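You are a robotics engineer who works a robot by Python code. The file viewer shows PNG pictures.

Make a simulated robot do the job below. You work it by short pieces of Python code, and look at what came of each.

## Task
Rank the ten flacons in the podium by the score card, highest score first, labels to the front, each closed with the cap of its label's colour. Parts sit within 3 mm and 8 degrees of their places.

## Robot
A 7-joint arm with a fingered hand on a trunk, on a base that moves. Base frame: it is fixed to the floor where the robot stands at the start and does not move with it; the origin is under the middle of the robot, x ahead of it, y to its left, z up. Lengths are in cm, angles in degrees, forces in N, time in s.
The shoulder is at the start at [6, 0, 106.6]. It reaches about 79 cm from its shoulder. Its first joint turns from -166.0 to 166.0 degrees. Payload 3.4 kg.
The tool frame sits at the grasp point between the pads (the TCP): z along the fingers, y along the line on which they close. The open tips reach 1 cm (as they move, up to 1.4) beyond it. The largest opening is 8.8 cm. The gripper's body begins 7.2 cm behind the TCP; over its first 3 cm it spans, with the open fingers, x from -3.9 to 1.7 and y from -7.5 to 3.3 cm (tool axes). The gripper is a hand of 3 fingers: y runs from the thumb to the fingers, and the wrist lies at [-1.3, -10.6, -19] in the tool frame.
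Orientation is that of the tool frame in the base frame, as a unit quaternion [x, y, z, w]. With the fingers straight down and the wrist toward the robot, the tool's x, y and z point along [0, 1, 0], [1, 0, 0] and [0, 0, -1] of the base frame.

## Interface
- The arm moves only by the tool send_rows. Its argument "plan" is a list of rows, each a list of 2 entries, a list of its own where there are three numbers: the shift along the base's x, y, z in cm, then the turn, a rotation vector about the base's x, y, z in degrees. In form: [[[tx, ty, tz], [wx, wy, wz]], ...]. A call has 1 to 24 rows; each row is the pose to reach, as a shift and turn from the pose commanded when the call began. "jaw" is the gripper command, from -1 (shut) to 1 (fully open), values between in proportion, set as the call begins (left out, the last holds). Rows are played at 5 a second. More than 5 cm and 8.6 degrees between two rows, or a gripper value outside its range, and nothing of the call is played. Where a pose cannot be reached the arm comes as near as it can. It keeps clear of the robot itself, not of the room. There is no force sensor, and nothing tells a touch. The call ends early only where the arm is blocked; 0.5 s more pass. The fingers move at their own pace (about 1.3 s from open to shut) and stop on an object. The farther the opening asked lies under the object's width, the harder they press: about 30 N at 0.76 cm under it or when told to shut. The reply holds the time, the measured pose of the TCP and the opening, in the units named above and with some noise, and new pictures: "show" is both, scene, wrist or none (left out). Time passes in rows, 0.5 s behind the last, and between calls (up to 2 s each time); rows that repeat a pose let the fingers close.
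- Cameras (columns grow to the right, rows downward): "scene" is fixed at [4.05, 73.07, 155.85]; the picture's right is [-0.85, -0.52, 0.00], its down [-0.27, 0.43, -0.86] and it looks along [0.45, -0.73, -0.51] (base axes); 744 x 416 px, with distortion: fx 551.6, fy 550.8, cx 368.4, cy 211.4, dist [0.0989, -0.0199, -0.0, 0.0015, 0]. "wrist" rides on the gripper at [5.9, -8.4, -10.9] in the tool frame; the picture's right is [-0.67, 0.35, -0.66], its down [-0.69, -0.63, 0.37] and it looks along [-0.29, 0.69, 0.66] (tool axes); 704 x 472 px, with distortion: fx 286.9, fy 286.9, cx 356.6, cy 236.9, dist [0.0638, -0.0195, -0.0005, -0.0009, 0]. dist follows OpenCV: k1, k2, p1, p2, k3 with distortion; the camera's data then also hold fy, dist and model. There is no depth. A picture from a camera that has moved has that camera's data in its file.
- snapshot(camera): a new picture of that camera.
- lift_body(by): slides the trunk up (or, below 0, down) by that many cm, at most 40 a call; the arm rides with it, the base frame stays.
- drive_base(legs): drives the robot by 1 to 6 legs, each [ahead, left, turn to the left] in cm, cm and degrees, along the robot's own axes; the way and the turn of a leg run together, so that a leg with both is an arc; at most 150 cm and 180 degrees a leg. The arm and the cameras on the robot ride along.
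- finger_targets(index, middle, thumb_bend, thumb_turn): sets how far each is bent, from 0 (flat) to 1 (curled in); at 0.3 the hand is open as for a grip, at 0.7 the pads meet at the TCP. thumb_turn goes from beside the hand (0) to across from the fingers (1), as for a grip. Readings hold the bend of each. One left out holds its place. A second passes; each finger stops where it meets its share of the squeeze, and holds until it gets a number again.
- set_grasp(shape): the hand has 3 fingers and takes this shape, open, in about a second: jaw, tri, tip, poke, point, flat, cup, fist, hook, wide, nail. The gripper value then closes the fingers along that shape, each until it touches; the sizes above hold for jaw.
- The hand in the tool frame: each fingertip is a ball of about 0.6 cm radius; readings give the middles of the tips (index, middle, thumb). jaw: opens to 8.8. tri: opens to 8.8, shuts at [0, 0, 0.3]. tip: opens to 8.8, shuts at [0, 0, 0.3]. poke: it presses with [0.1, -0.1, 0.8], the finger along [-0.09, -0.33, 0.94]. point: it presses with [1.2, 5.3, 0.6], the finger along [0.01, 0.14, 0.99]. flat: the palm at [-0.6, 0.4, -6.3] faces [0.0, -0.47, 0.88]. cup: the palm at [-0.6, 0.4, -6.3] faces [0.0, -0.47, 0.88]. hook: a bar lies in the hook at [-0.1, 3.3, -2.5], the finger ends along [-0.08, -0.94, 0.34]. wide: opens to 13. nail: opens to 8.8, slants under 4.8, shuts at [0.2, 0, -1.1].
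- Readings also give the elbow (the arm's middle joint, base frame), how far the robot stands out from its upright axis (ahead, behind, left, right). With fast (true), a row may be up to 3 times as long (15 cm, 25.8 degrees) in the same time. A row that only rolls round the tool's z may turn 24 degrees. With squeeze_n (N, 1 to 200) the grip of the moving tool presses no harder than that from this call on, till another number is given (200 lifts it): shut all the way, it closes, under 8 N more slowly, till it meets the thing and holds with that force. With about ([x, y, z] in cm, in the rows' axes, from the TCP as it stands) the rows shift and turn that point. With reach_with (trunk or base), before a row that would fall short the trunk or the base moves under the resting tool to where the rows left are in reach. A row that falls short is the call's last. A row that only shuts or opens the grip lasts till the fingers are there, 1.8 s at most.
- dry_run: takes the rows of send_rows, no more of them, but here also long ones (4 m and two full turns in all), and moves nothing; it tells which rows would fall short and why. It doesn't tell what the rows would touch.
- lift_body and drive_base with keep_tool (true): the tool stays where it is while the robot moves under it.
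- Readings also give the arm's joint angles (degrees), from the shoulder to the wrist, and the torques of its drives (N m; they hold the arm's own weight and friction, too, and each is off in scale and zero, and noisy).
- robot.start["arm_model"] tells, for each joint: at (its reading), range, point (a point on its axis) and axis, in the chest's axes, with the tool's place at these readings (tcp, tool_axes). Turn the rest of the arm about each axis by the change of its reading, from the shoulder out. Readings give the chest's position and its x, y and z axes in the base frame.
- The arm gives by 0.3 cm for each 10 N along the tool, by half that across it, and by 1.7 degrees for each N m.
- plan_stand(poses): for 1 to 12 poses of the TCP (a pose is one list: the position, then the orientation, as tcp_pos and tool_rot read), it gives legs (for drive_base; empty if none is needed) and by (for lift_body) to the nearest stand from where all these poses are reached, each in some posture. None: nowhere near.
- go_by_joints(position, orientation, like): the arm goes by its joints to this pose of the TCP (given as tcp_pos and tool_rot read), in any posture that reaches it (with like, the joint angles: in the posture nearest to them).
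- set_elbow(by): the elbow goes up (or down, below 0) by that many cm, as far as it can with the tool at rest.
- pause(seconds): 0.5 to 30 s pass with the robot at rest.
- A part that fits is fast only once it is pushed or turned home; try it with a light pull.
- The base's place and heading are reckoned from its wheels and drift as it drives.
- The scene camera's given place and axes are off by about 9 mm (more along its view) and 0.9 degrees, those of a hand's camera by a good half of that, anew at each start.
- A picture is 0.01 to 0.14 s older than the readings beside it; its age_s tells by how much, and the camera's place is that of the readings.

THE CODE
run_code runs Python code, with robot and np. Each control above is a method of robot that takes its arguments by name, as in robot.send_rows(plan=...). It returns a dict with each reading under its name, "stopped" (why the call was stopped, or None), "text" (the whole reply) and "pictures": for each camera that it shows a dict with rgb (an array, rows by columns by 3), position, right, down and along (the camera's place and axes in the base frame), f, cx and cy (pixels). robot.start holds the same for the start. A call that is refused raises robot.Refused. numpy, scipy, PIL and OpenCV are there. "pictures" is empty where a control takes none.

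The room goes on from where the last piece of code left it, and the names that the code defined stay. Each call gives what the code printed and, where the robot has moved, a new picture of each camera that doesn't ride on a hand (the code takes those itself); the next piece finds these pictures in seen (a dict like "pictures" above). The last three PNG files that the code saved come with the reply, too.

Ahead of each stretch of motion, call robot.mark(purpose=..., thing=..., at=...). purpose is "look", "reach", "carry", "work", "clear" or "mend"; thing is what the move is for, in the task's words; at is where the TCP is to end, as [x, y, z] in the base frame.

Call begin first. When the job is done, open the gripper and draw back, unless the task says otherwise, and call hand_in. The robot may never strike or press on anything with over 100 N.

Request:
begin()

```text
The code runs in /workdir/runs/start0.
time_s: 0.0
tcp_pos: [6.83, -34.86, 109.65]
tool_rot: [0.707, 0.708, 0.0, 0.001]
width: 8.77
shape: jaw
bend: [0.3, 0.3, 0.3, 0.97]
fingertips: [[0.53, 4.9, 0.07], [-0.83, 4.96, 0.31], [-0.09, -5.05, 0.12]]
joint angles: [-7.3, -30.6, -91.5, 96.2, 6.4, 79.6, -86.4]
joint torques: [-0.11, 4.98, 3.33, -4.35, 0.41, 0.01, 0.03]
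elbow: [-6.68, -5.23, 129.02]
trunk travel left (down, up): [-53.9, 5.1]
robot x, y, heading: [-0.01, -0.09, -0.3]
stands out: [24.5, 24.5, 24.0, 39.9]
chest position: [-0.13, 0.09, 106.6]
chest axes: [[1.0, 0.0, 0.0012], [0.0, 1.0, 0.0], [-0.0012, 0.0, 1.0]]
at 0 s; pictures: scene
```

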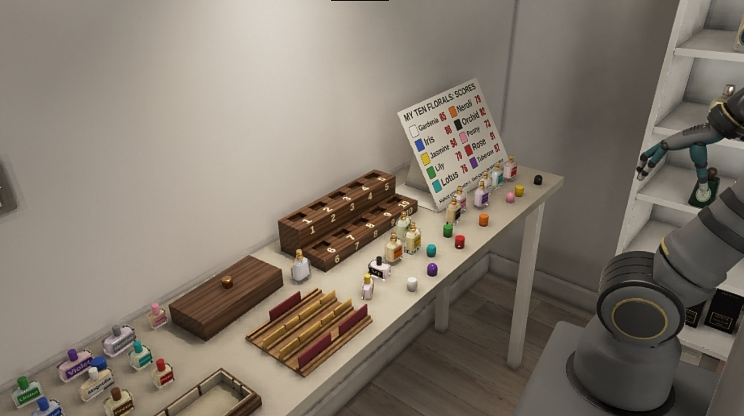

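```python
import cv2, json
from PIL import Image
s=robot.start
print({k:v for k,v in s.items() if k not in('pictures','text')})
print(s['pictures'].keys())
for k,p in s['pictures'].items():
    print(k,{a:b for a,b in p.items() if a!='rgb'})
im=s['pictures']['scene']['rgb']
def save(im,name,box=None,sc=1):
    if box: im=im[box[1]:box[3],box[0]:box[2]]
    if sc!=1: im=cv2.resize(im,None,fx=sc,fy=sc,interpolation=cv2.INTER_CUBIC)
    Image.fromarray(im).save(name)
save(im,'a.png',(380,60,570,250),6)
save(im,'b.png',(260,150,480,320),6)
r=robot.snapshot(camera='wrist')
print(r['text'])
w=r['pictures']['wrist']
print({a:b for a,b in w.items() if a!='rgb'})
save(w['rgb'],'c.png',None,2)
```

```text
{'stopped': None, 'time_s': 0.0, 'tcp_pos': [6.83, -34.86, 109.65], 'tool_rot': [0.707, 0.708, 0.0, 0.001], 'width': 8.77, 'shape': 'jaw', 'bend': [0.3, 0.3, 0.3, 0.97], 'fingertips': [[0.53, 4.9, 0.07], [-0.83, 4.96, 0.31], [-0.09, -5.05, 0.12]], 'joint angles': [-7.3, -30.6, -91.5, 96.2, 6.4, 79.6, -86.4], 'joint torques': [-0.11, 4.98, 3.33, -4.35, 0.41, 0.01, 0.03], 'elbow': [-6.68, -5.23, 129.02], 'trunk travel left (down, up)': [-53.9, 5.1], 'robot x, y, heading': [-0.01, -0.09, -0.3], 'stands out': [24.5, 24.5, 24.0, 39.9], 'chest position': [-0.13, 0.09, 106.6], 'chest axes': [[1.0, 0.0, 0.0012], [0.0, 1.0, 0.0], [-0.0012, 0.0, 1.0]], 'arm_model': {'at': [-7.3, -30.6, -91.52, 96.22, 6.36, 79.6, -86.35], 'range': [[-164.0, 164.0], [-84.0, 118.0], [-147.0, 147.0], [2.0, 147.0], [-164.0, 164.0], [-115.0, 115.0], [-172.0, 172.0]], 'point': [[6.11, 0.0, -15.32], [6.13, 0.0, 0.03], [2.19, -0.51, 6.76], [-6.63, -5.09, 22.41], [-6.73, -15.44, 24.27], [-3.39, -36.17, 22.02], [0.82, -36.17, 16.42]], 'axis': [[-0.0012, 0.0, -1.0], [-0.1271, 0.9919, 0.0002], [-0.5039, -0.0647, 0.8613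], [0.8574, 0.0831, 0.5078], [0.1584, -0.9816, -0.1068], [0.7979, 0.0635, 0.5994], [0.6007, 0.0, -0.7995]], 'slides': [False, False, False, False, False, False, False], 'tcp': [7.18, -34.9, 3.02], 'tool_axes': [[0.0001, 1.0, 0.0001], [1.0, -0.0001, -0.0015], [-0.0015, 0.0001, -1.0]]}}
dict_keys(['scene', 'wrist'])
scene {'position': array([  4.05,  73.07, 155.85]), 'right': array([-0.8511, -0.5249,  0.    ]), 'down': array([-0.266 ,  0.4314, -0.8621]), 'along': array([ 0.4525, -0.7337, -0.5068]), 'f': 551.6, 'cx': 368.4, 'cy': 211.4, 'fy': 550.8, 'dist': array([ 0.0989, -0.0199, -0.    ,  0.0015,  0.    ]), 'model': 'radial', 'age_s': 0.08}
wrist {'position': array([ -1.48, -29.03, 120.59]), 'right': array([ 0.3481, -0.6704,  0.6554]), 'down': array([-0.6288, -0.6854, -0.3671]), 'along': array([ 0.6953, -0.2843, -0.6601]), 'f': 286.9, 'cx': 356.6, 'cy': 236.9, 'fy': 286.9, 'dist': array([ 0.0638, -0.0195, -0.0005, -0.0009,  0.    ]), 'model': 'radial', 'age_s': 0.108}
taken
{'position': array([ -1.48, -29.03, 120.59]), 'right': array([ 0.3481, -0.6704,  0.6554]), 'down': array([-0.6288, -0.6854, -0.3671]), 'along': array([ 0.6953, -0.2843, -0.6601]), 'f': 286.9, 'cx': 356.6, 'cy': 236.9, 'fy': 286.9, 'dist': array([ 0.0638, -0.0195, -0.0005, -0.0009,  0.    ]), 'model': 'radial', 'age_s': 0.108}
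at 0 s; pictures: a.png, b.png, c.png
```

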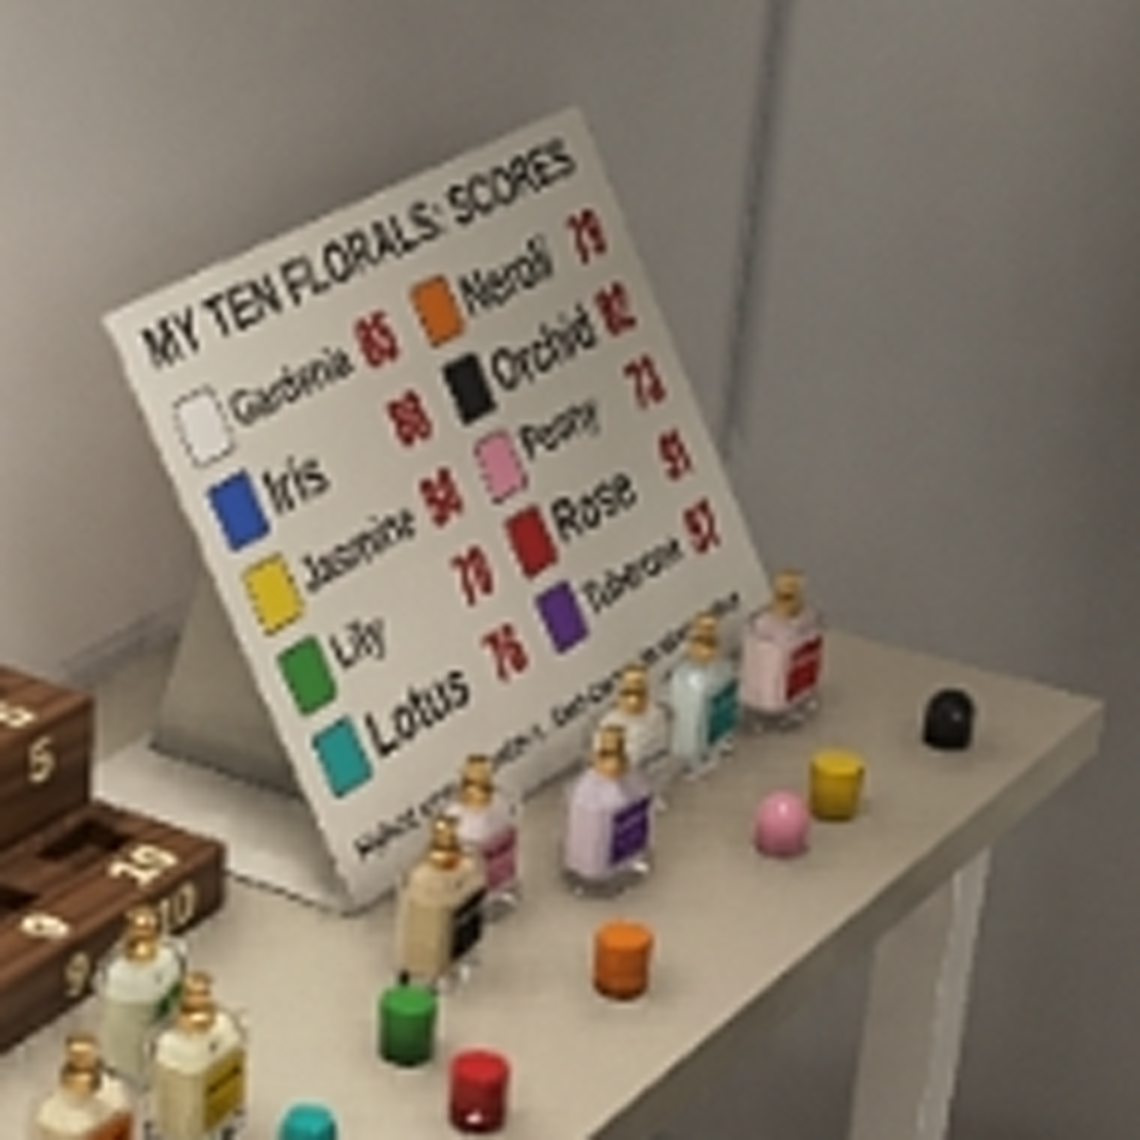

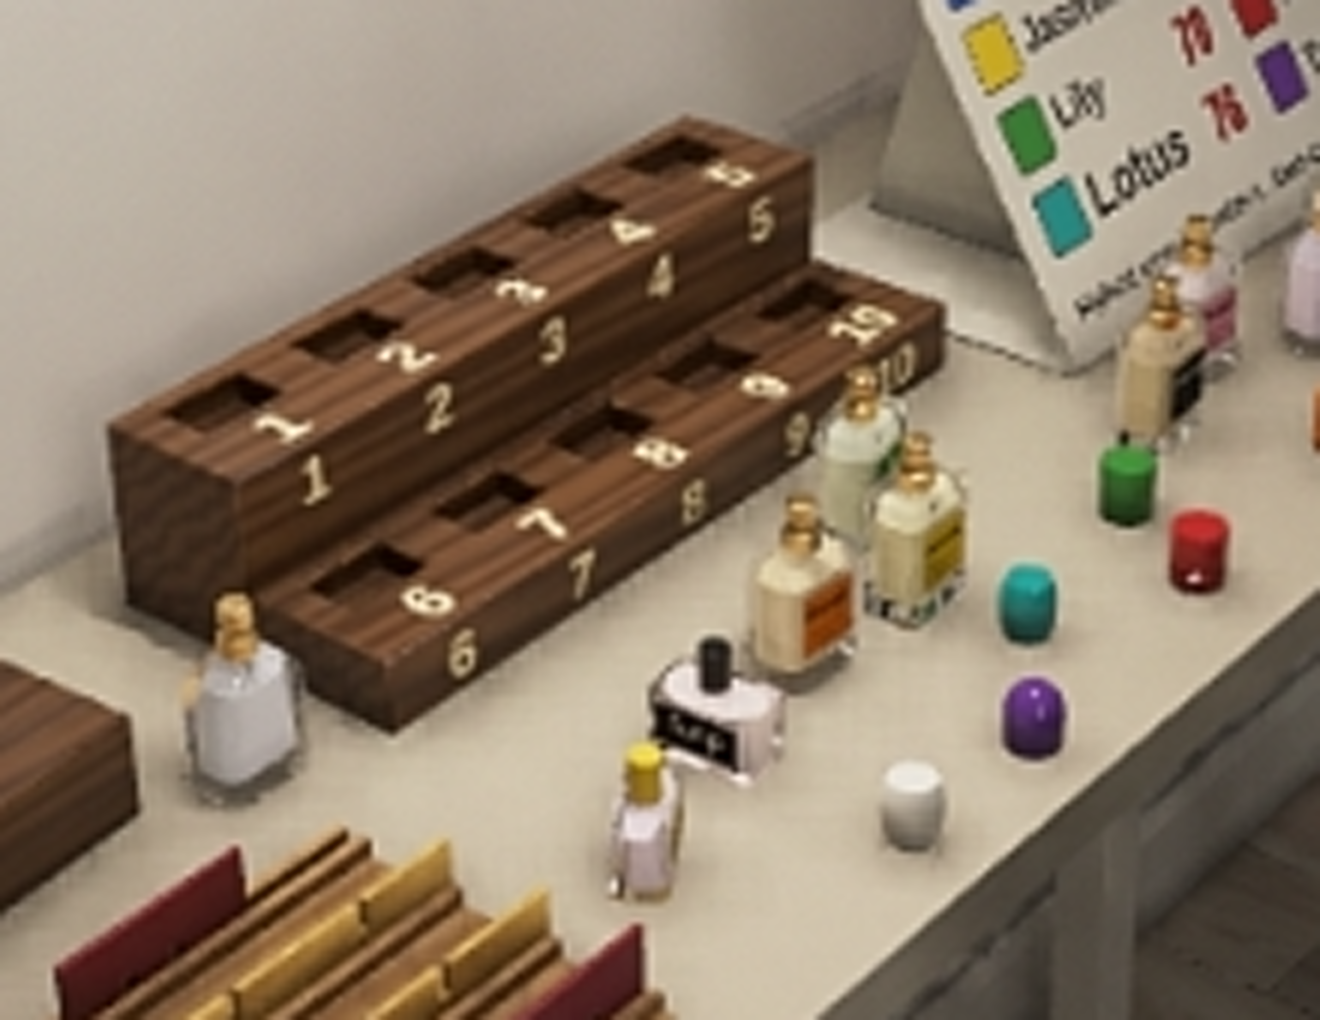

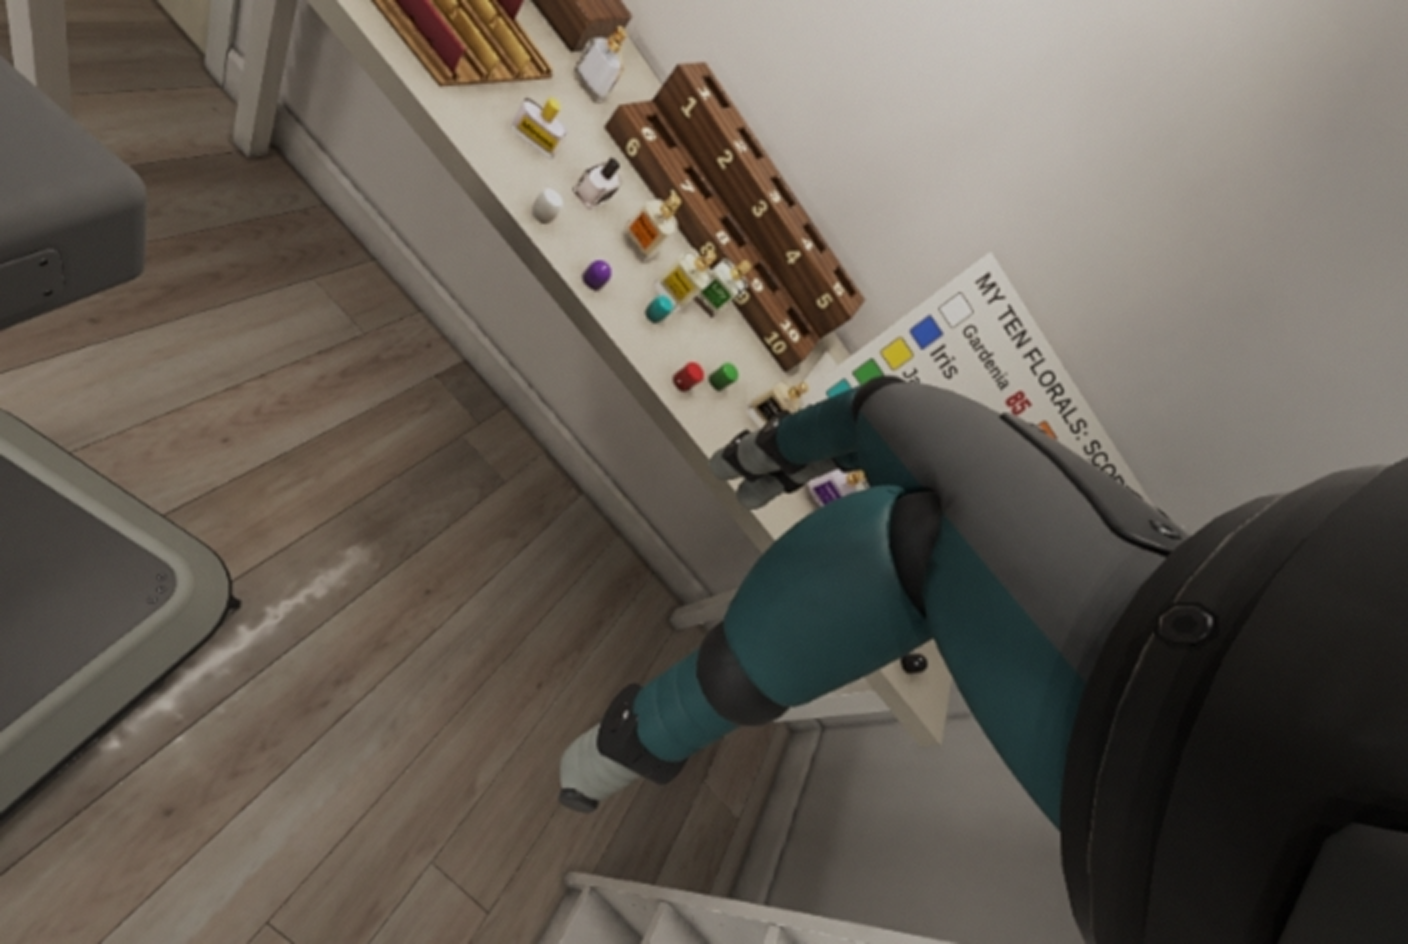

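```python
from scipy.spatial.transform import Rotation as Rot
def avg(cam,n=6):
    ps=[robot.snapshot(camera=cam)['pictures'][cam] for _ in range(n)]
    p=dict(ps[-1]); p['rgb']=np.clip(np.mean([q['rgb'].astype(float) for q in ps],0),0,255).astype(np.uint8)
    for k in ('position','right','down','along'): p[k]=np.mean([q[k] for q in ps],0)
    return p
S0=avg('scene',8); W0=avg('wrist',6)
def KK(p): return np.array([[p['f'],0,p['cx']],[0,p['fy'],p['cy']],[0,0,1.]])
def RR(p): return np.array([p['right'],p['down'],p['along']])
def ray(p,u,v):
    x=cv2.undistortPoints(np.array([[[u,v]]],float),KK(p),np.array(p['dist']))[0,0]
    d=RR(p).T@np.array([x[0],x[1],1]); return np.array(p['position']),d/np.linalg.norm(d)
def proj(p,X):
    X=np.atleast_2d(X).astype(float); c=(X-p['position'])@RR(p).T
    return cv2.projectPoints(c,np.zeros(3),np.zeros(3),KK(p),np.array(p['dist']))[0][:,0]
def onz(p,u,v,z):
    o,d=ray(p,u,v); return o+d*(z-o[2])/d[2]
def tri(obs):
    A=np.zeros((3,3));b=np.zeros(3)
    for p,u,v in obs:
        o,d=ray(p,u,v);M=np.eye(3)-np.outer(d,d);A+=M;b+=M@o
    X=np.linalg.solve(A,b)
    return X,[np.round(proj(p,X)[0]-[u,v],1) for p,u,v in obs]
np.set_printoptions(precision=2,suppress=True,linewidth=160)
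save(S0['rgb'],'a.png',(0,230,300,416),5)
save(S0['rgb'],'b.png',(390,70,530,215),9)
save(W0['rgb'],'c.png',(240,0,460,230),6)
pairs={'white':((412,284),(273.5,103)),'purple':((432.5,269.5),(299,137.5)),'teal':((431,250.5),(329.5,154)),'red':((459.7,242),(344,188)),'green':((447.8,231),(362,188)),'black':((538,180),(457,331)),
'podTL_front':((299.5,230),(327,50)),'pod_low_frontL':((325,260),(303.5,62)),'cardTL':((397.5,112.5),(495.5,127)),'tablecorner':((563.5,177),(475,340))}
for k,(a,b) in pairs.items(): print(k,*tri([(S0,*a),(W0,*b)]))
```

```text
white [ 48.21 -15.9   80.6 ] [array([-2.7, -6.7]), array([-7.4,  3.4])]
purple [ 46.88 -23.58  80.4 ] [array([-2.7, -6.7]), array([-7.5,  3.5])]
teal [ 50.33 -30.02  80.77] [array([-2.1, -6.6]), array([-7. ,  3.2])]
red [ 45.87 -36.97  80.89] [array([-2.1, -6.4]), array([-7.2,  3.2])]
green [ 50.49 -40.22  80.94] [array([-1.8, -6.6]), array([-7.1,  3. ])]
black [ 38.79 -77.75  82.28] [array([-0.6, -5.6]), array([-7.2,  1.6])]
podTL_front [ 76.44 -13.09  84.8 ] [array([0.4, 1.6]), array([ 1.4, -0.7])]
pod_low_frontL [ 68.48 -11.72  81.02] [array([-0.7, -2.6]), array([-2.4,  1.2])]
cardTL [ 71.53 -51.52 105.1 ] [array([ 0.8, -5.8]), array([-7.4,  2.2])]
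tablecorner [ 30.89 -71.05  89.71] [array([ -0. , -10.9]), array([-16.6,   1.8])]
at 0 s; pictures: a.png, b.png, c.png
```

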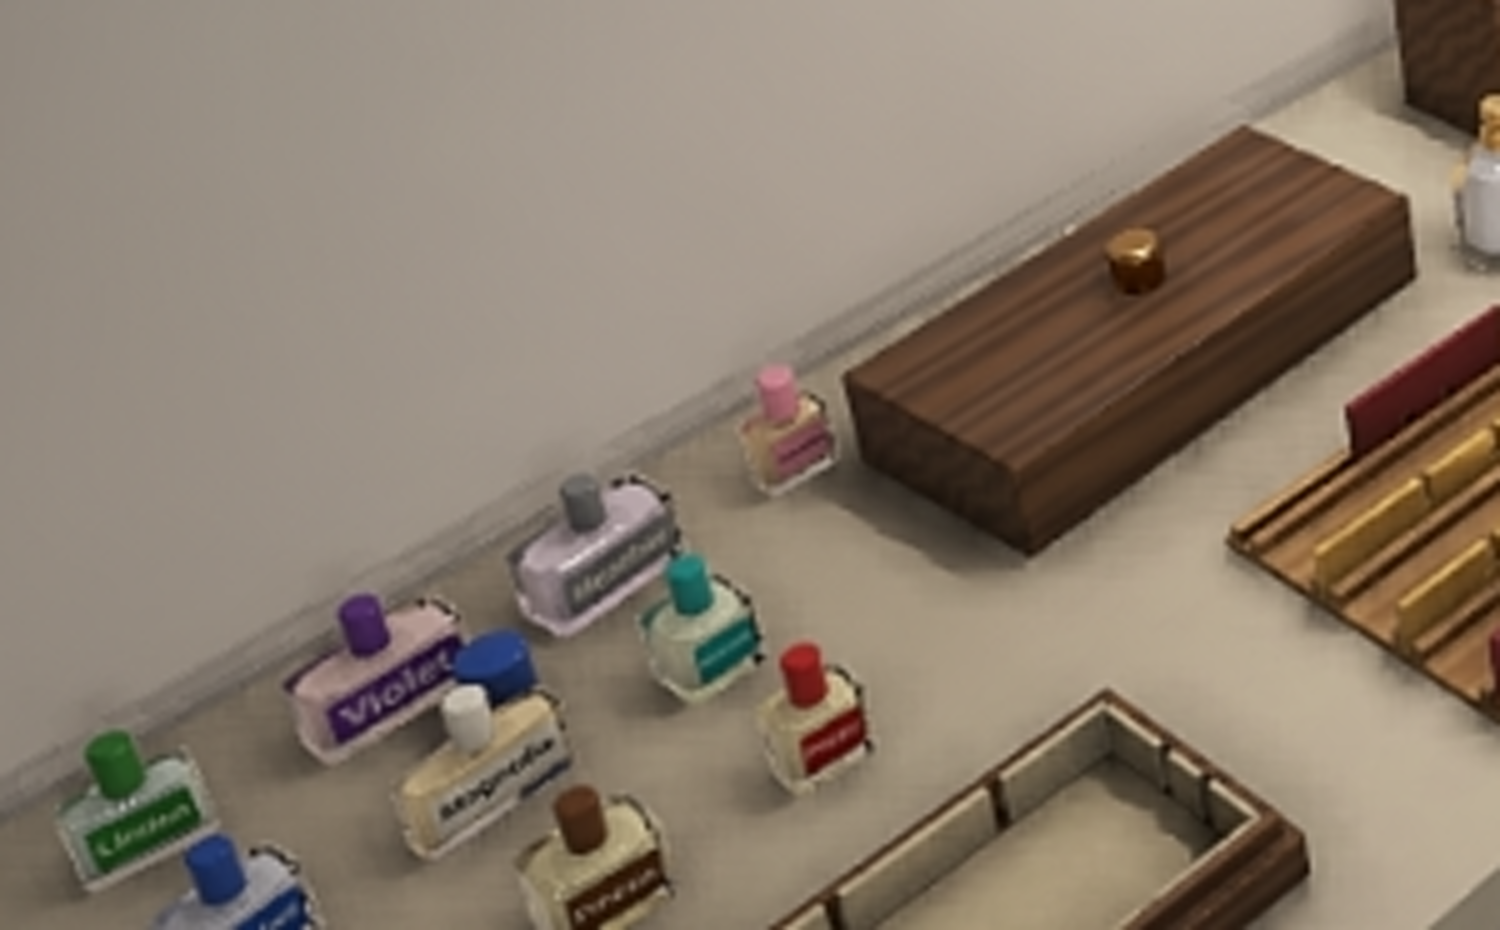

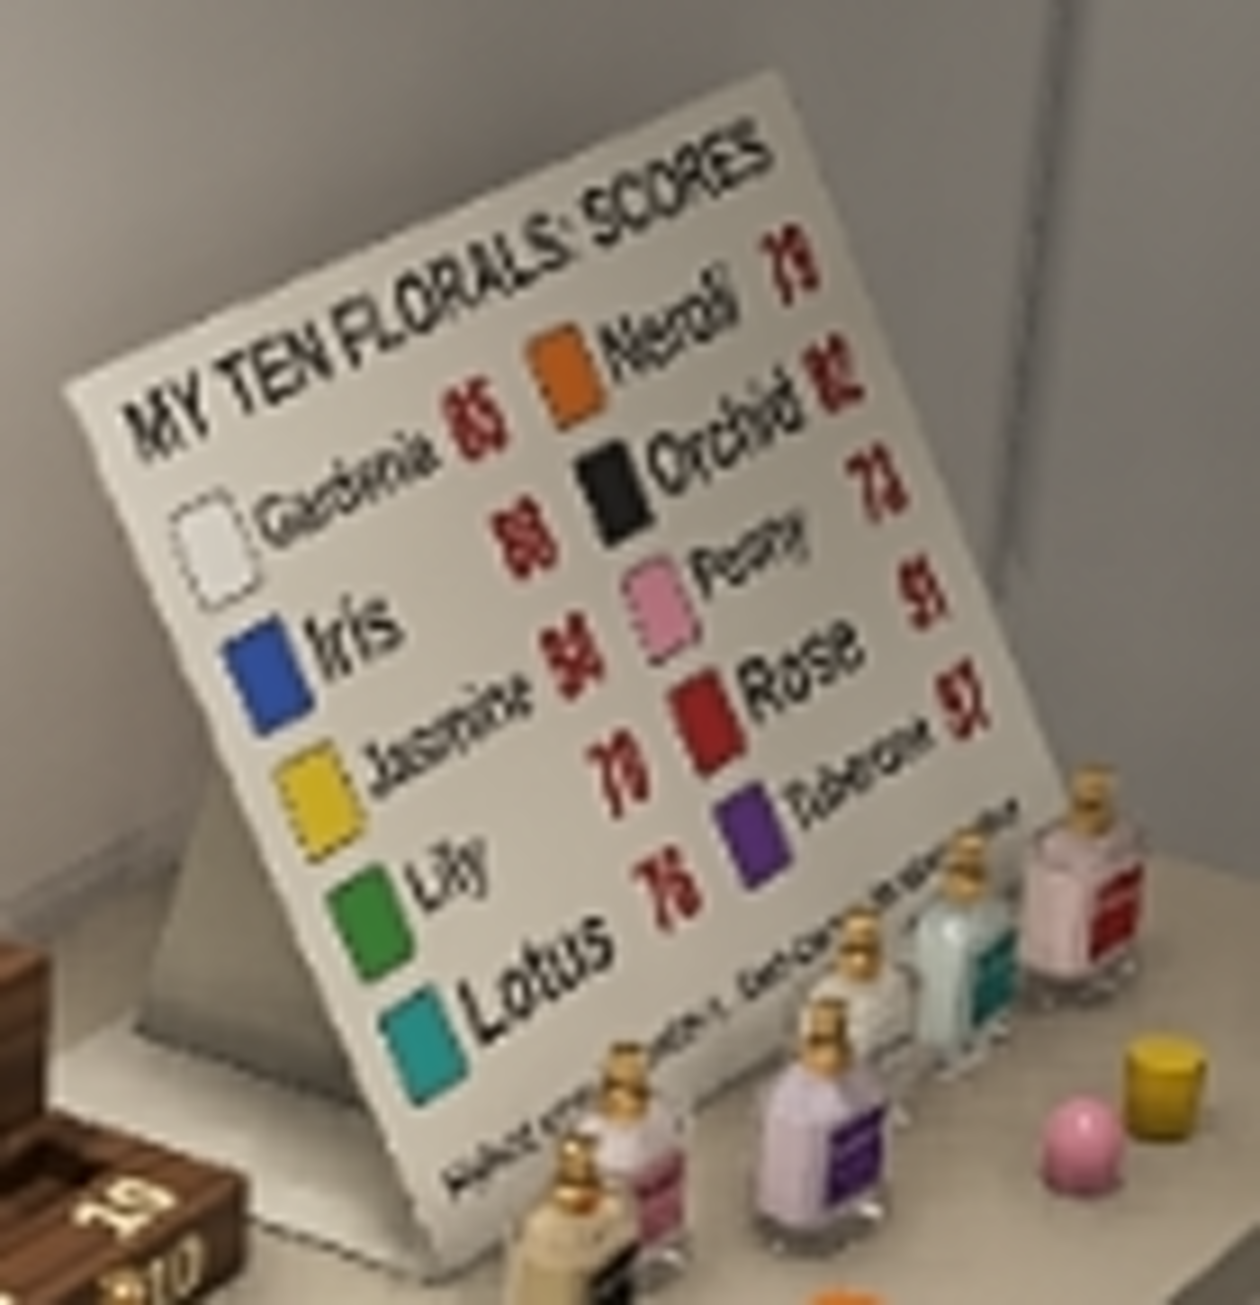

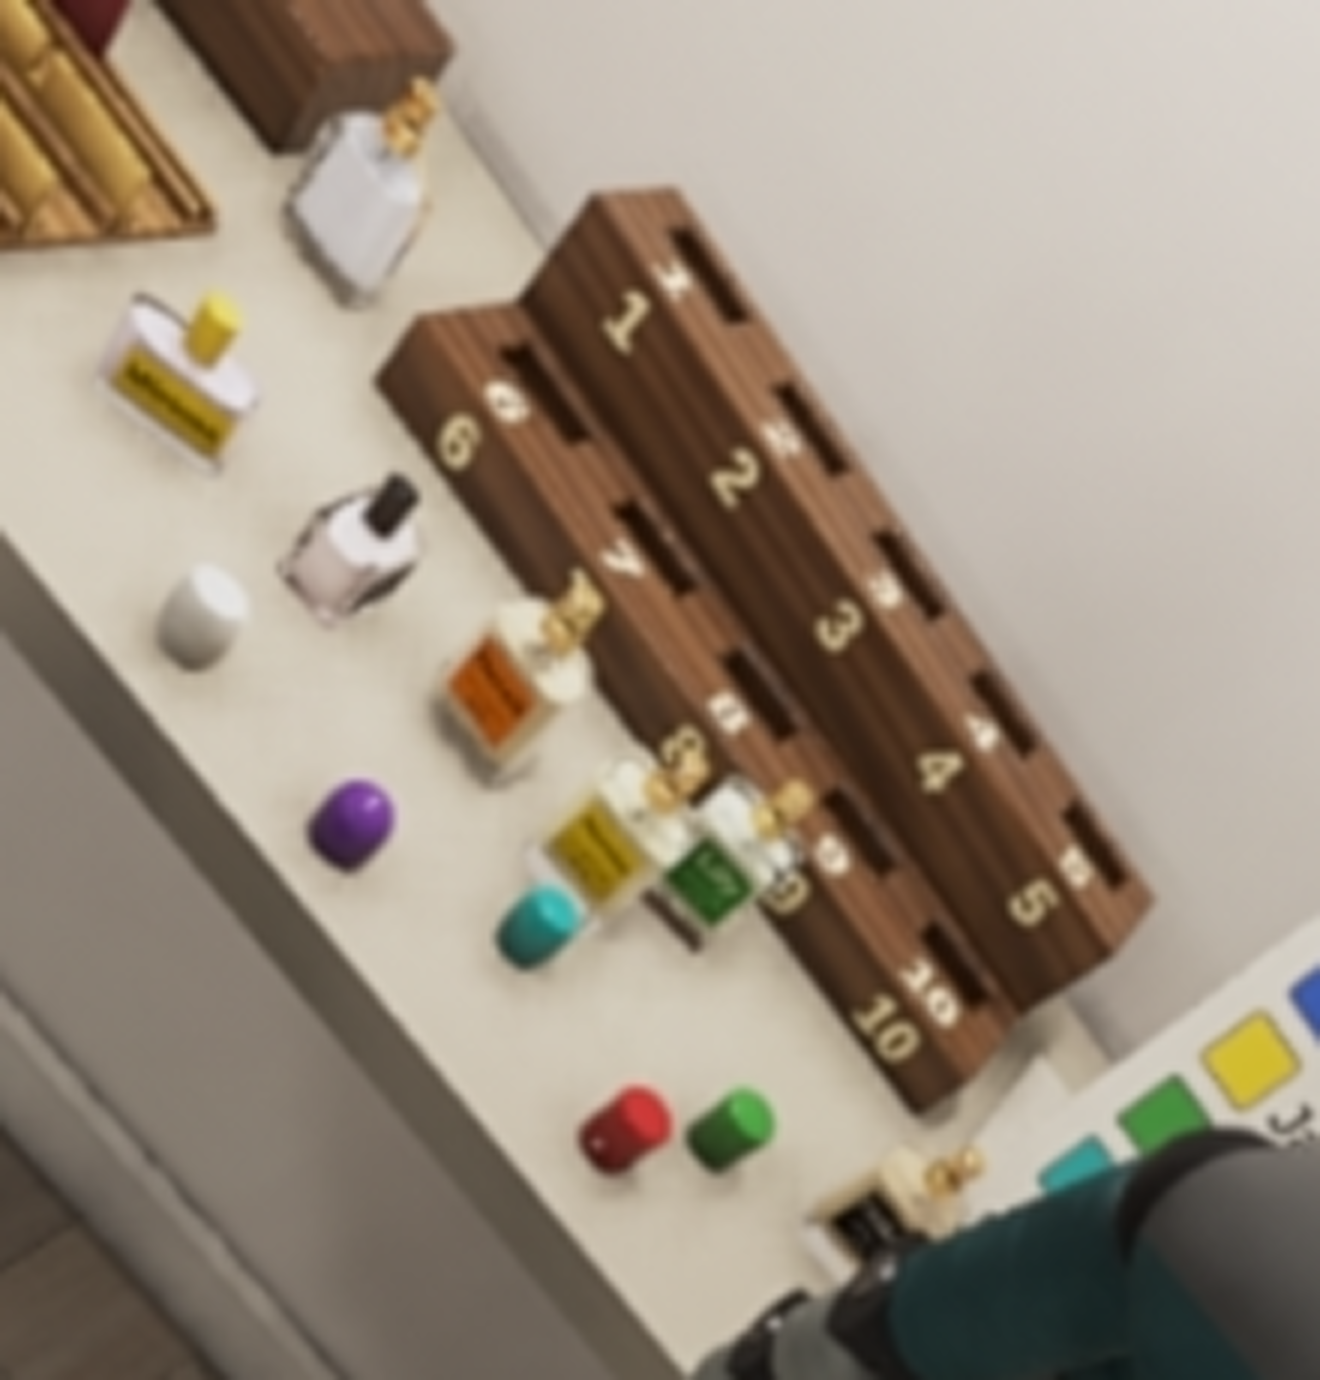

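```python
zt=79.0
pts={'corner':(563.5,177),'edge1':(480,247),'edge2':(398,319),'edge3':(288,415),'farR':(521,166),'back1':(260,246),'back2':(0,389),
'podL_front_bot':(325.7,272),'podL_back_bot':(281,250.5),'podR_front_bot':(417.3,208),
'iris':(300.5,280),'neroli':(394,262),'jasm':(412.7,252),'lily':(403.5,240),'orchid':(454,222.5),'peony':(460.5,210),'tuberose':(481.3,206),'gardenia':(486,194),'lotus':(497.5,186),'rose':(510.8,179.5),'mimosa':(368,297),'blk':(379.5,276),
'c_white':(412,288),'c_purple':(432.5,273.5),'c_teal':(431,254.5),'c_red':(459.7,246),'c_green':(447.8,235),'c_orange':(483.7,224),'c_pink':(510.2,200.7),'c_yel':(519.3,195),'c_black':(538,183),'c_blue':(100,371),
'cardL':(438,212),'box1':(206,340),'box2':(283,285),'violet':(77,374),'magn':(98,392),'heather':(119,348),'teal2':(140,363)}
for k,v in pts.items(): print(k,onz(S0,*v,zt))
save(S0['rgb'],'a.png',None,2)
print(robot.start['arm_model'])
```

```text
corner [ 33.18 -86.75  79.  ]
edge1 [ 40.15 -37.86  79.  ]
edge2 [44.53 -4.15 79.  ]
edge3 [48.8  26.18 79.  ]
farR [ 46.48 -87.69  79.  ]
back1 [86.63 -9.69 79.  ]
back2 [95.07 46.85 79.  ]
podL_front_bot [66.54 -9.43 79.  ]
podL_back_bot [ 80.95 -10.86  79.  ]
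podR_front_bot [ 62.1 -46.9  79. ]
iris [69.65 -4.   79.  ]
neroli [ 55.03 -21.16  79.  ]
jasm [ 53.2 -27.2  79. ]
lily [ 57.64 -30.7   79.  ]
orchid [ 50.31 -45.14  79.  ]
peony [ 51.5  -52.14  79.  ]
tuberose [ 47.5 -57.2  79. ]
gardenia [ 48.97 -64.47  79.  ]
lotus [ 47.93 -70.92  79.  ]
rose [ 46.03 -77.01  79.  ]
mimosa [53.47 -6.89 79.  ]
blk [ 55.17 -14.65  79.  ]
c_white [ 46.81 -14.68  79.  ]
c_purple [ 45.3  -21.89  79.  ]
c_teal [ 48.94 -28.59  79.  ]
c_red [ 44.55 -35.64  79.  ]
c_green [ 49.14 -38.69  79.  ]
c_orange [ 43.39 -48.54  79.  ]
c_pink [ 41.75 -64.26  79.  ]
c_yel [ 40.69 -68.84  79.  ]
c_black [ 38.45 -78.94  79.  ]
c_blue [84.08 35.88 79.  ]
cardL [ 56.28 -47.91  79.  ]
box1 [73.63 20.63 79.  ]
box2 [71.86 -0.53 79.  ]
violet [86.95 38.34 79.  ]
magn [80.12 39.06 79.  ]
heather [86.13 30.48 79.  ]
teal2 [79.55 31.03 79.  ]
{'at': [-7.3, -30.6, -91.52, 96.22, 6.36, 79.6, -86.35], 'range': [[-164.0, 164.0], [-84.0, 118.0], [-147.0, 147.0], [2.0, 147.0], [-164.0, 164.0], [-115.0, 115.0], [-172.0, 172.0]], 'point': [[6.11, 0.0, -15.32], [6.13, 0.0, 0.03], [2.19, -0.51, 6.76], [-6.63, -5.09, 22.41], [-6.73, -15.44, 24.27], [-3.39, -36.17, 22.02], [0.82, -36.17, 16.42]], 'axis': [[-0.0012, 0.0, -1.0], [-0.1271, 0.9919, 0.0002], [-0.5039, -0.0647, 0.8613], [0.8574, 0.0831, 0.5078], [0.1584, -0.9816, -0.1068], [0.7979, 0.0635, 0.5994], [0.6007, 0.0, -0.7995]], 'slides': [False, False, False, False, False, False, False], 'tcp': [7.18, -34.9, 3.02], 'tool_axes': [[0.0001, 1.0, 0.0001], [1.0, -0.0001, -0.0015], [-0.0015, 0.0001, -1.0]]}
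at 0 s; pictures: a.png
```

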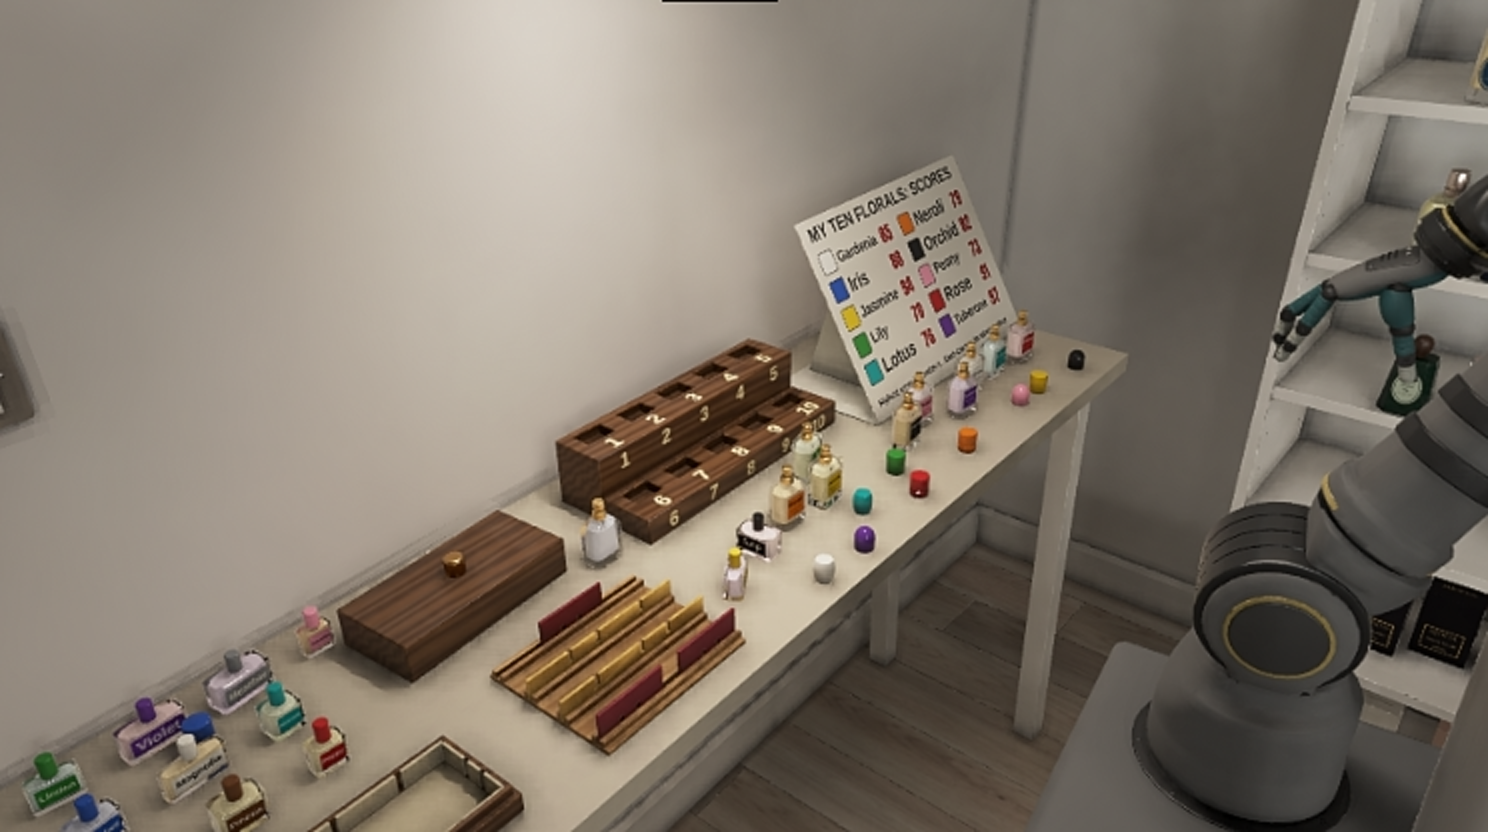

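```python
for k,v in {'shelf':(285,440),'shelf2':(470,470),'legback':(125,75),'legfront':(20,45),'legBR':(342,310),'wallcorner':(395,362),'baseFR':(115,298),'base_l':(0,205)}.items(): print(k,onz(W0,*v,0))
print('legFR',onz(S0,516,368,0),'legBR',onz(S0,441,331,0),'corner',onz(S0,492,272,0))
for z in (91.3,): print('chest',onz(S0,561,322,z),onz(S0,517,412,z))
am=robot.start['arm_model']
AP=np.array(am['point']);AX=np.array(am['axis']);AX/=np.linalg.norm(AX,axis=1)[:,None];Q0=np.array(am['at']);RG=np.array(am['range'])
T0=np.array(am['tcp']);RT0=np.array(am['tool_axes']).T
def fk(q,full=False):
    R=np.eye(3);t=np.zeros(3);P=[]
    for i in range(7):
        P.append(R@AP[i]+t)
        Ri=Rot.from_rotvec(AX[i]*np.radians(q[i]-Q0[i])).as_matrix()
        t=R@(AP[i]-Ri@AP[i])+t;R=R@Ri
    return (R@T0+t,R@RT0,np.array(P)) if full else (R@T0+t,R@RT0)
R0=np.array([[0,1,0],[1,0,0],[0,0,-1.]])
def Rz(a): return Rot.from_euler('z',a,degrees=True).as_matrix()
def Rt(psi): return Rz(psi)@R0
from scipy.optimize import least_squares
def ik(p,R,stand,q0=None,w=0.01):
    # stand: x,y,heading,chest z
    B=Rz(stand[2]);pl=B.T@(np.array(p)-[stand[0],stand[1],stand[3]]);Rl=B.T@R
    q0=Q0 if q0 is None else np.array(q0)
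    def f(q):
        a,b=fk(q); return np.r_[a-pl,Rot.from_matrix(b@Rl.T).as_rotvec()*30,w*0.1*(q-q0)]
    r=least_squares(f,np.clip(q0,RG[:,0]+3,RG[:,1]-3),bounds=(RG[:,0]+2,RG[:,1]-2))
    return r.x,np.linalg.norm(r.fun[:6])
tests={'p1A':([77,-14,92],-8),'p5A':([73.5,-44,92],-8),'p6B':([70,-13,87],82),'p10B':([66,-43,87],82),'roseA':([46,-77,84],-8),'lotusB':([48,-71,84],82),'orchB':([50.3,-45,84],82),'jasA':([53.2,-27,84],-8),'redcap':([44.5,-35.6,81],-8),'redcapB':([44.5,-35.6,81],60),'blackcap':([38.5,-79,81],-8),'p1cap':([77,-14,99],-8)}
for st in [(12,-33,-8,106.6),(10,-30,-8,106.6),(13,-36,-8,106.6)]:
    print(st)
    for k,(p,psi) in tests.items():
        q,e=ik(p,Rt(psi),st,[0,30,0,80,0,50,0]); print('  ',k,np.round(q),round(e,2))
```

```text
shelf [ 18.54 -95.86   0.  ]
shelf2 [  56.41 -215.44    0.  ]
legback [93.92 46.24  0.  ]
legfront [72.28 64.31  0.  ]
legBR [ 77.96 -94.09   0.  ]
wallcorner [  76.05 -139.25    0.  ]
baseFR [ 25.46 -17.72   0.  ]
base_l [28.87 20.95  0.  ]
legFR [ 36.08 -83.37   0.  ] legBR [ 67.92 -86.48   0.  ] corner [  64.74 -135.24    0.  ]
chest [14.31 -5.92 91.3 ] [14.57 16.17 91.3 ]
(12, -33, -8, 106.6)
   p1A [-39.  52. -16.  62. -12.  35.  41.] 0.0
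   p5A [ 8. 36.  4. 88.  2. 19. -7.] 0.0
   p6B [  0.  63.  37.  61.   3.  50. -77.] 0.0
   p10B [  34.   60.   34.   66.    8.   68. -106.] 0.0
   roseA [ 85.  53.  35.  86.  13.  30. -76.] 0.0
   lotusB [  57.   75.   20.   36.    5.   98. -137.] 0.0
   orchB [  65.   46.   45.  109.    3.   53. -117.] 0.0
   jasA [  37.   34.   61.  141. -120.   41.  122.] 0.0
   redcap [ 59.  45.  57. 145.  45. -36. -69.] 6.27
   redcapB [ 86.  53.  64. 141. -30.  19. -71.] 0.0
   blackcap [ 95.  58.  35.  86.  12.  33. -87.] 0.0
   p1cap [-36.  47. -11.  57. -14.  45.  39.] 0.0
(10, -30, -8, 106.6)
   p1A [-34.  54. -14.  58. -10.  36.  36.] 0.0
   p5A [ 11.  42.   6.  78.   3.  23. -11.] 0.0
   p6B [  0.  66.  35.  53.   6.  56. -80.] 0.0
   p10B [  30.   67.   30.   50.    9.   77. -107.] 0.0
   roseA [ 77.  58.  28.  73.  16.  36. -77.] 0.0
   lotusB [  52.   86.   14.   14.   11.  106. -137.] 2.07
   orchB [  60.   48.   40.  100.    5.   58. -120.] 0.0
   jasA [-31.  19. -15. 139.  28. -14. -11.] 0.0
   redcap [ 61.  37.  52. 145.  33. -27. -59.] 4.16
   redcapB [ 85.  54.  62. 134. -24.  24. -78.] 0.0
   blackcap [ 87.  61.  29.  74.  17.  38. -87.] 0.0
   p1cap [-32.  50. -10.  53. -12.  45.  33.] 0.0
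(13, -36, -8, 106.6)
   p1A [-43.  53. -16.  61. -13.  37.  45.] 0.0
   p5A [ 2. 33.  1. 93.  0. 17. -1.] 0.0
   p6B [ -2.  63.  38.  63.   2.  48. -73.] 0.0
   p10B [  35.   56.   37.   75.    7.   63. -104.] 0.0
   roseA [ 92.  51.  42.  97.   6.  25. -72.] 0.0
   lotusB [  61.   65.   23.   58.    4.   87. -137.] 0.0
   orchB [  69.   46.   53.  116.   -1.   48. -111.] 0.0
   jasA [  17.   25.   48.  141. -115.   36.  132.] 0.0
   redcap [ 44.  43.  55. 145.  51. -42. -61.] 7.1
   redcapB [ 84.  54.  65. 145. -43.  15. -55.] 0.28
   blackcap [103.  56.  42.  96.   5.  28. -83.] 0.0
   p1cap [-40.  48. -12.  55. -16.  47.  42.] 0.0
at 0 s; pictures: none, as the robot has not moved
```

```python
robot.mark(purpose='reach',thing='Tuberose flacon (stand in front of the podium)',at=[47.5,-57,84])
r=robot.drive_base(legs=[[13,-32.5,-7.8]])
print(r['text'])
r2=robot.snapshot(camera='wrist'); print(r2.keys())
W1=avg('wrist',4)
save(W1['rgb'],'a.png',None,2)
```

```text
time_s: 2.5
tcp_pos: [13.4, -68.85, 109.51]
tool_rot: [0.752, 0.66, 0.0, 0.0]
width: 8.78
shape: jaw
bend: [0.3, 0.3, 0.3, 0.97]
fingertips: [[0.53, 4.9, 0.07], [-0.83, 4.96, 0.31], [-0.09, -5.05, 0.12]]
joint angles: [-7.2, -30.7, -91.5, 96.2, 6.4, 79.6, -86.4]
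joint torques: [-0.08, 5.03, 3.45, -4.22, 0.41, -0.01, 0.04]
elbow: [3.67, -37.58, 129.05]
trunk travel left (down, up): [-53.9, 5.1]
robot x, y, heading: [11.28, -33.51, -7.8]
stands out: [24.5, 25.9, 26.5, 39.9]
chest position: [10.97, -33.47, 106.57]
chest axes: [[0.9914, -0.1306, 0.0012], [0.1306, 0.9914, 0.0001], [-0.0012, 0.0001, 1.0]]
dict_keys(['stopped', 'text', 'taken', 'pictures'])
at 3 s; pictures: scene, a.png
```

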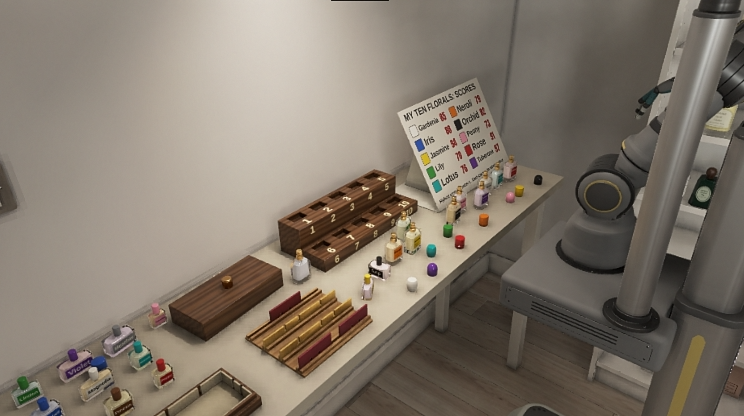

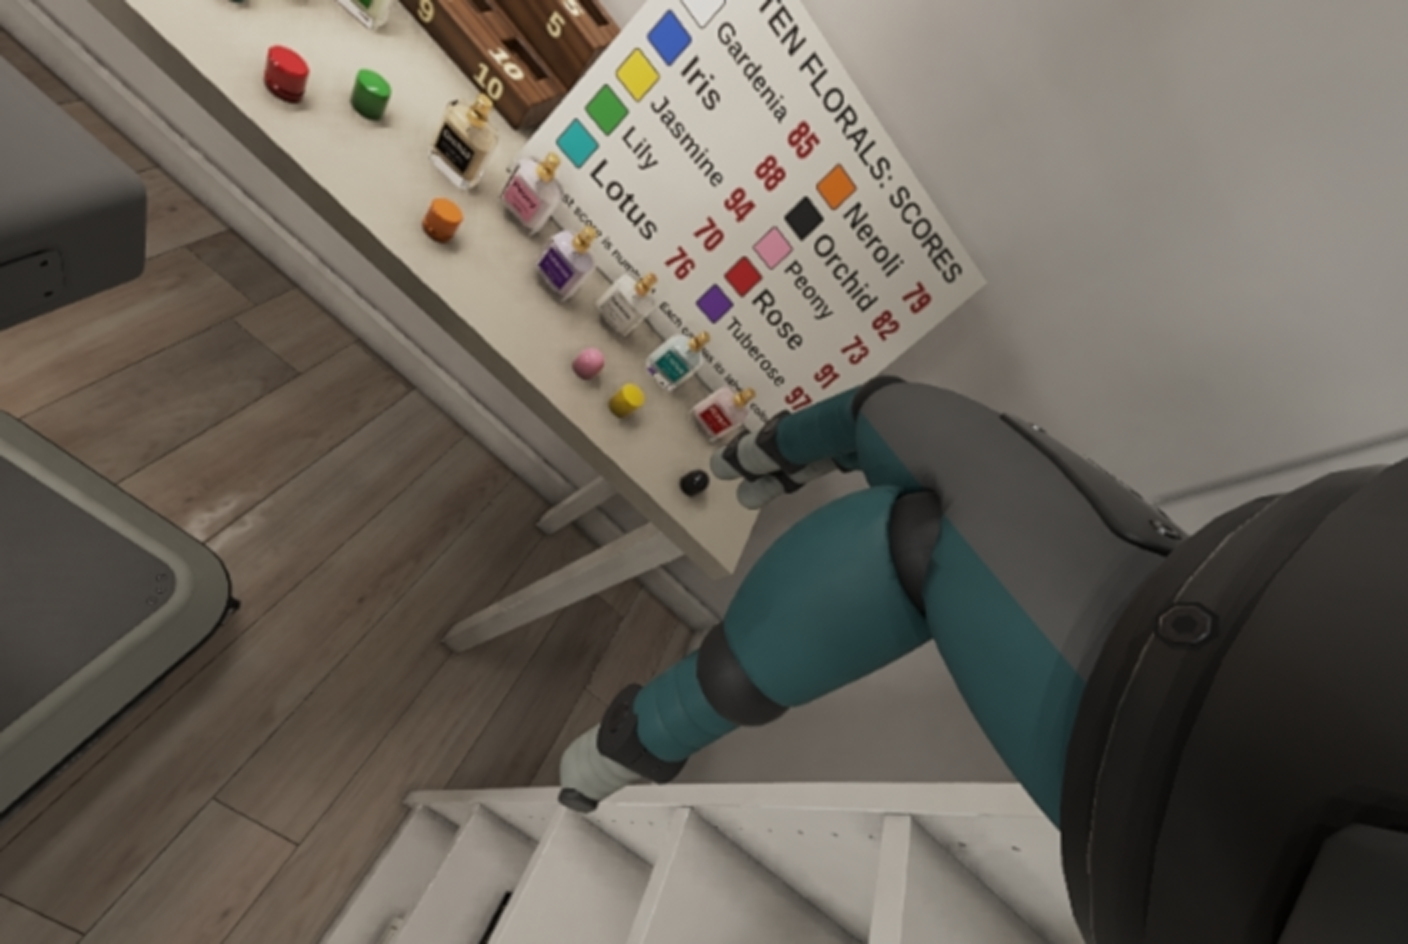

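```python
from scipy.spatial.transform import Slerp
import pickle
CMD=[np.array(r['tcp_pos'],float),Rot.from_quat(r['tool_rot']).as_matrix()]
LAST=r
V={}   # views
def keep(name,r,n=4):
    p=avg('wrist',n); p['tcp']=np.array(r['tcp_pos']); p['R']=Rot.from_quat(r['tool_rot']).as_matrix(); p['tips']=np.array(r['fingertips']); p['cmd']=(CMD[0].copy(),CMD[1].copy()); p['q']=r['joint angles']; V[name]=p; return p
W1['tcp']=CMD[0].copy();W1['R']=CMD[1].copy();W1['tips']=np.array(r['fingertips']);W1['cmd']=(CMD[0].copy(),CMD[1].copy());V['w1']=W1
def path(wps,v=4.0,w=7.5,rnd=3.0,nmin=2,vend=None):
    P=[CMD[0]]+[np.array(a,float) for a,b in wps]; Rs=[CMD[1]]
    for a,b in wps: Rs.append(Rs[-1] if b is None else b)
    # dense polyline in (pos, rotvec from start), then smoothed corners
    L=[max(np.linalg.norm(P[i+1]-P[i])/v,np.degrees(Rot.from_matrix(Rs[i+1]@Rs[i].T).magnitude())/w,1e-4) for i in range(len(P)-1)]
    s=np.r_[0,np.cumsum(L)]; sl=Slerp(s,Rot.from_matrix(np.array(Rs))); P=np.array(P)
    def at(t):
        h=min(rnd/v,t,s[-1]-t); ts=np.clip(t+np.linspace(-h,h,9),0,s[-1])
        return np.array([np.interp(ts,s,P[:,k]).mean() for k in range(3)]),sl(ts).mean().as_matrix()
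    n=max(nmin,int(np.ceil(s[-1]+1.5)))
    sp=np.ones(n); 
    if n>=3: sp[0]=.5; sp[-1]=.35; sp[-2]=min(sp[-2],.7)
    t=np.cumsum(sp)/sp.sum()*s[-1]
    return [at(min(x,s[-1])) for x in t]
def rows_of(poses): return [[(p-CMD[0]).round(3).tolist(),np.degrees(Rot.from_matrix(R@CMD[1].T).as_rotvec()).round(3).tolist()] for p,R in poses]
def play(poses,quiet=False,**kw):
    global LAST
    while poses:
        ch,poses=poses[:24],poses[24:]
        r=robot.send_rows(plan=rows_of(ch),**kw); LAST=r
        if r['stopped']:
            print('STOPPED',r['text']); CMD[0]=np.array(r['tcp_pos'],float);CMD[1]=Rot.from_quat(r['tool_rot']).as_matrix(); raise RuntimeError('stopped')
        CMD[0],CMD[1]=ch[-1][0].copy(),ch[-1][1].copy()
    if not quiet: rep(r)
    return r
def rep(r):
    Rm=Rot.from_quat(r['tool_rot']).as_matrix()
    print('t',r['time_s'],'tcp',r['tcp_pos'],'err',np.array(r['tcp_pos'])-CMD[0],'rerr',np.degrees(Rot.from_matrix(Rm@CMD[1].T).as_rotvec()),'w',r['width'],'q',r['joint angles'],'\n   tips',r['fingertips'],'tq',r['joint torques'],'chestz',r['chest position'][2])
def go(wps,v=4.0,w=7.5,rnd=3.0,nmin=2,**kw): return play(path(wps,v,w,rnd,nmin),**kw)
def dry(wps,**k):
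    ps=path(wps,**k); 
    if len(ps)>24: ps=[ps[i] for i in np.linspace(0,len(ps)-1,24).round().astype(int)]
    print(robot.dry_run(plan=rows_of(ps))['text'])
def jw(cm): return cm/8.8*2-1
dry([([30,-62,103],Rt(-8)),([44,-57,95],Rt(-8))])
robot.mark(purpose='reach',thing='Tuberose flacon',at=[47.5,-57,84])
r=go([([31,-60,104],Rt(5))],jaw=jw(5.5))
save(keep('w2',r)['rgb'],'a.png',None,2)
```

```text
every row is in reach
fingertips at the last pose, as now bent (base frame): [[49.0, -57.3, 94.9], [48.9, -58.7, 94.8], [39.1, -56.4, 95.0]]
t 5.1 tcp [30.93, -60.12, 104.05] err [-0.07 -0.12  0.05] rerr [ 0.08 -0.08 -0.22] w 5.52 q [1.5, -27.1, -61.8, 125.1, 13.9, 58.8, -81.3] 
   tips [[0.56, 3.27, 0.39], [-0.93, 3.37, 0.3], [0.04, -3.45, 0.32]] tq [-0.34, 1.22, 2.04, -4.85, 0.45, -0.09, 0.01] chestz 106.57
at 5 s; pictures: scene, a.png
```

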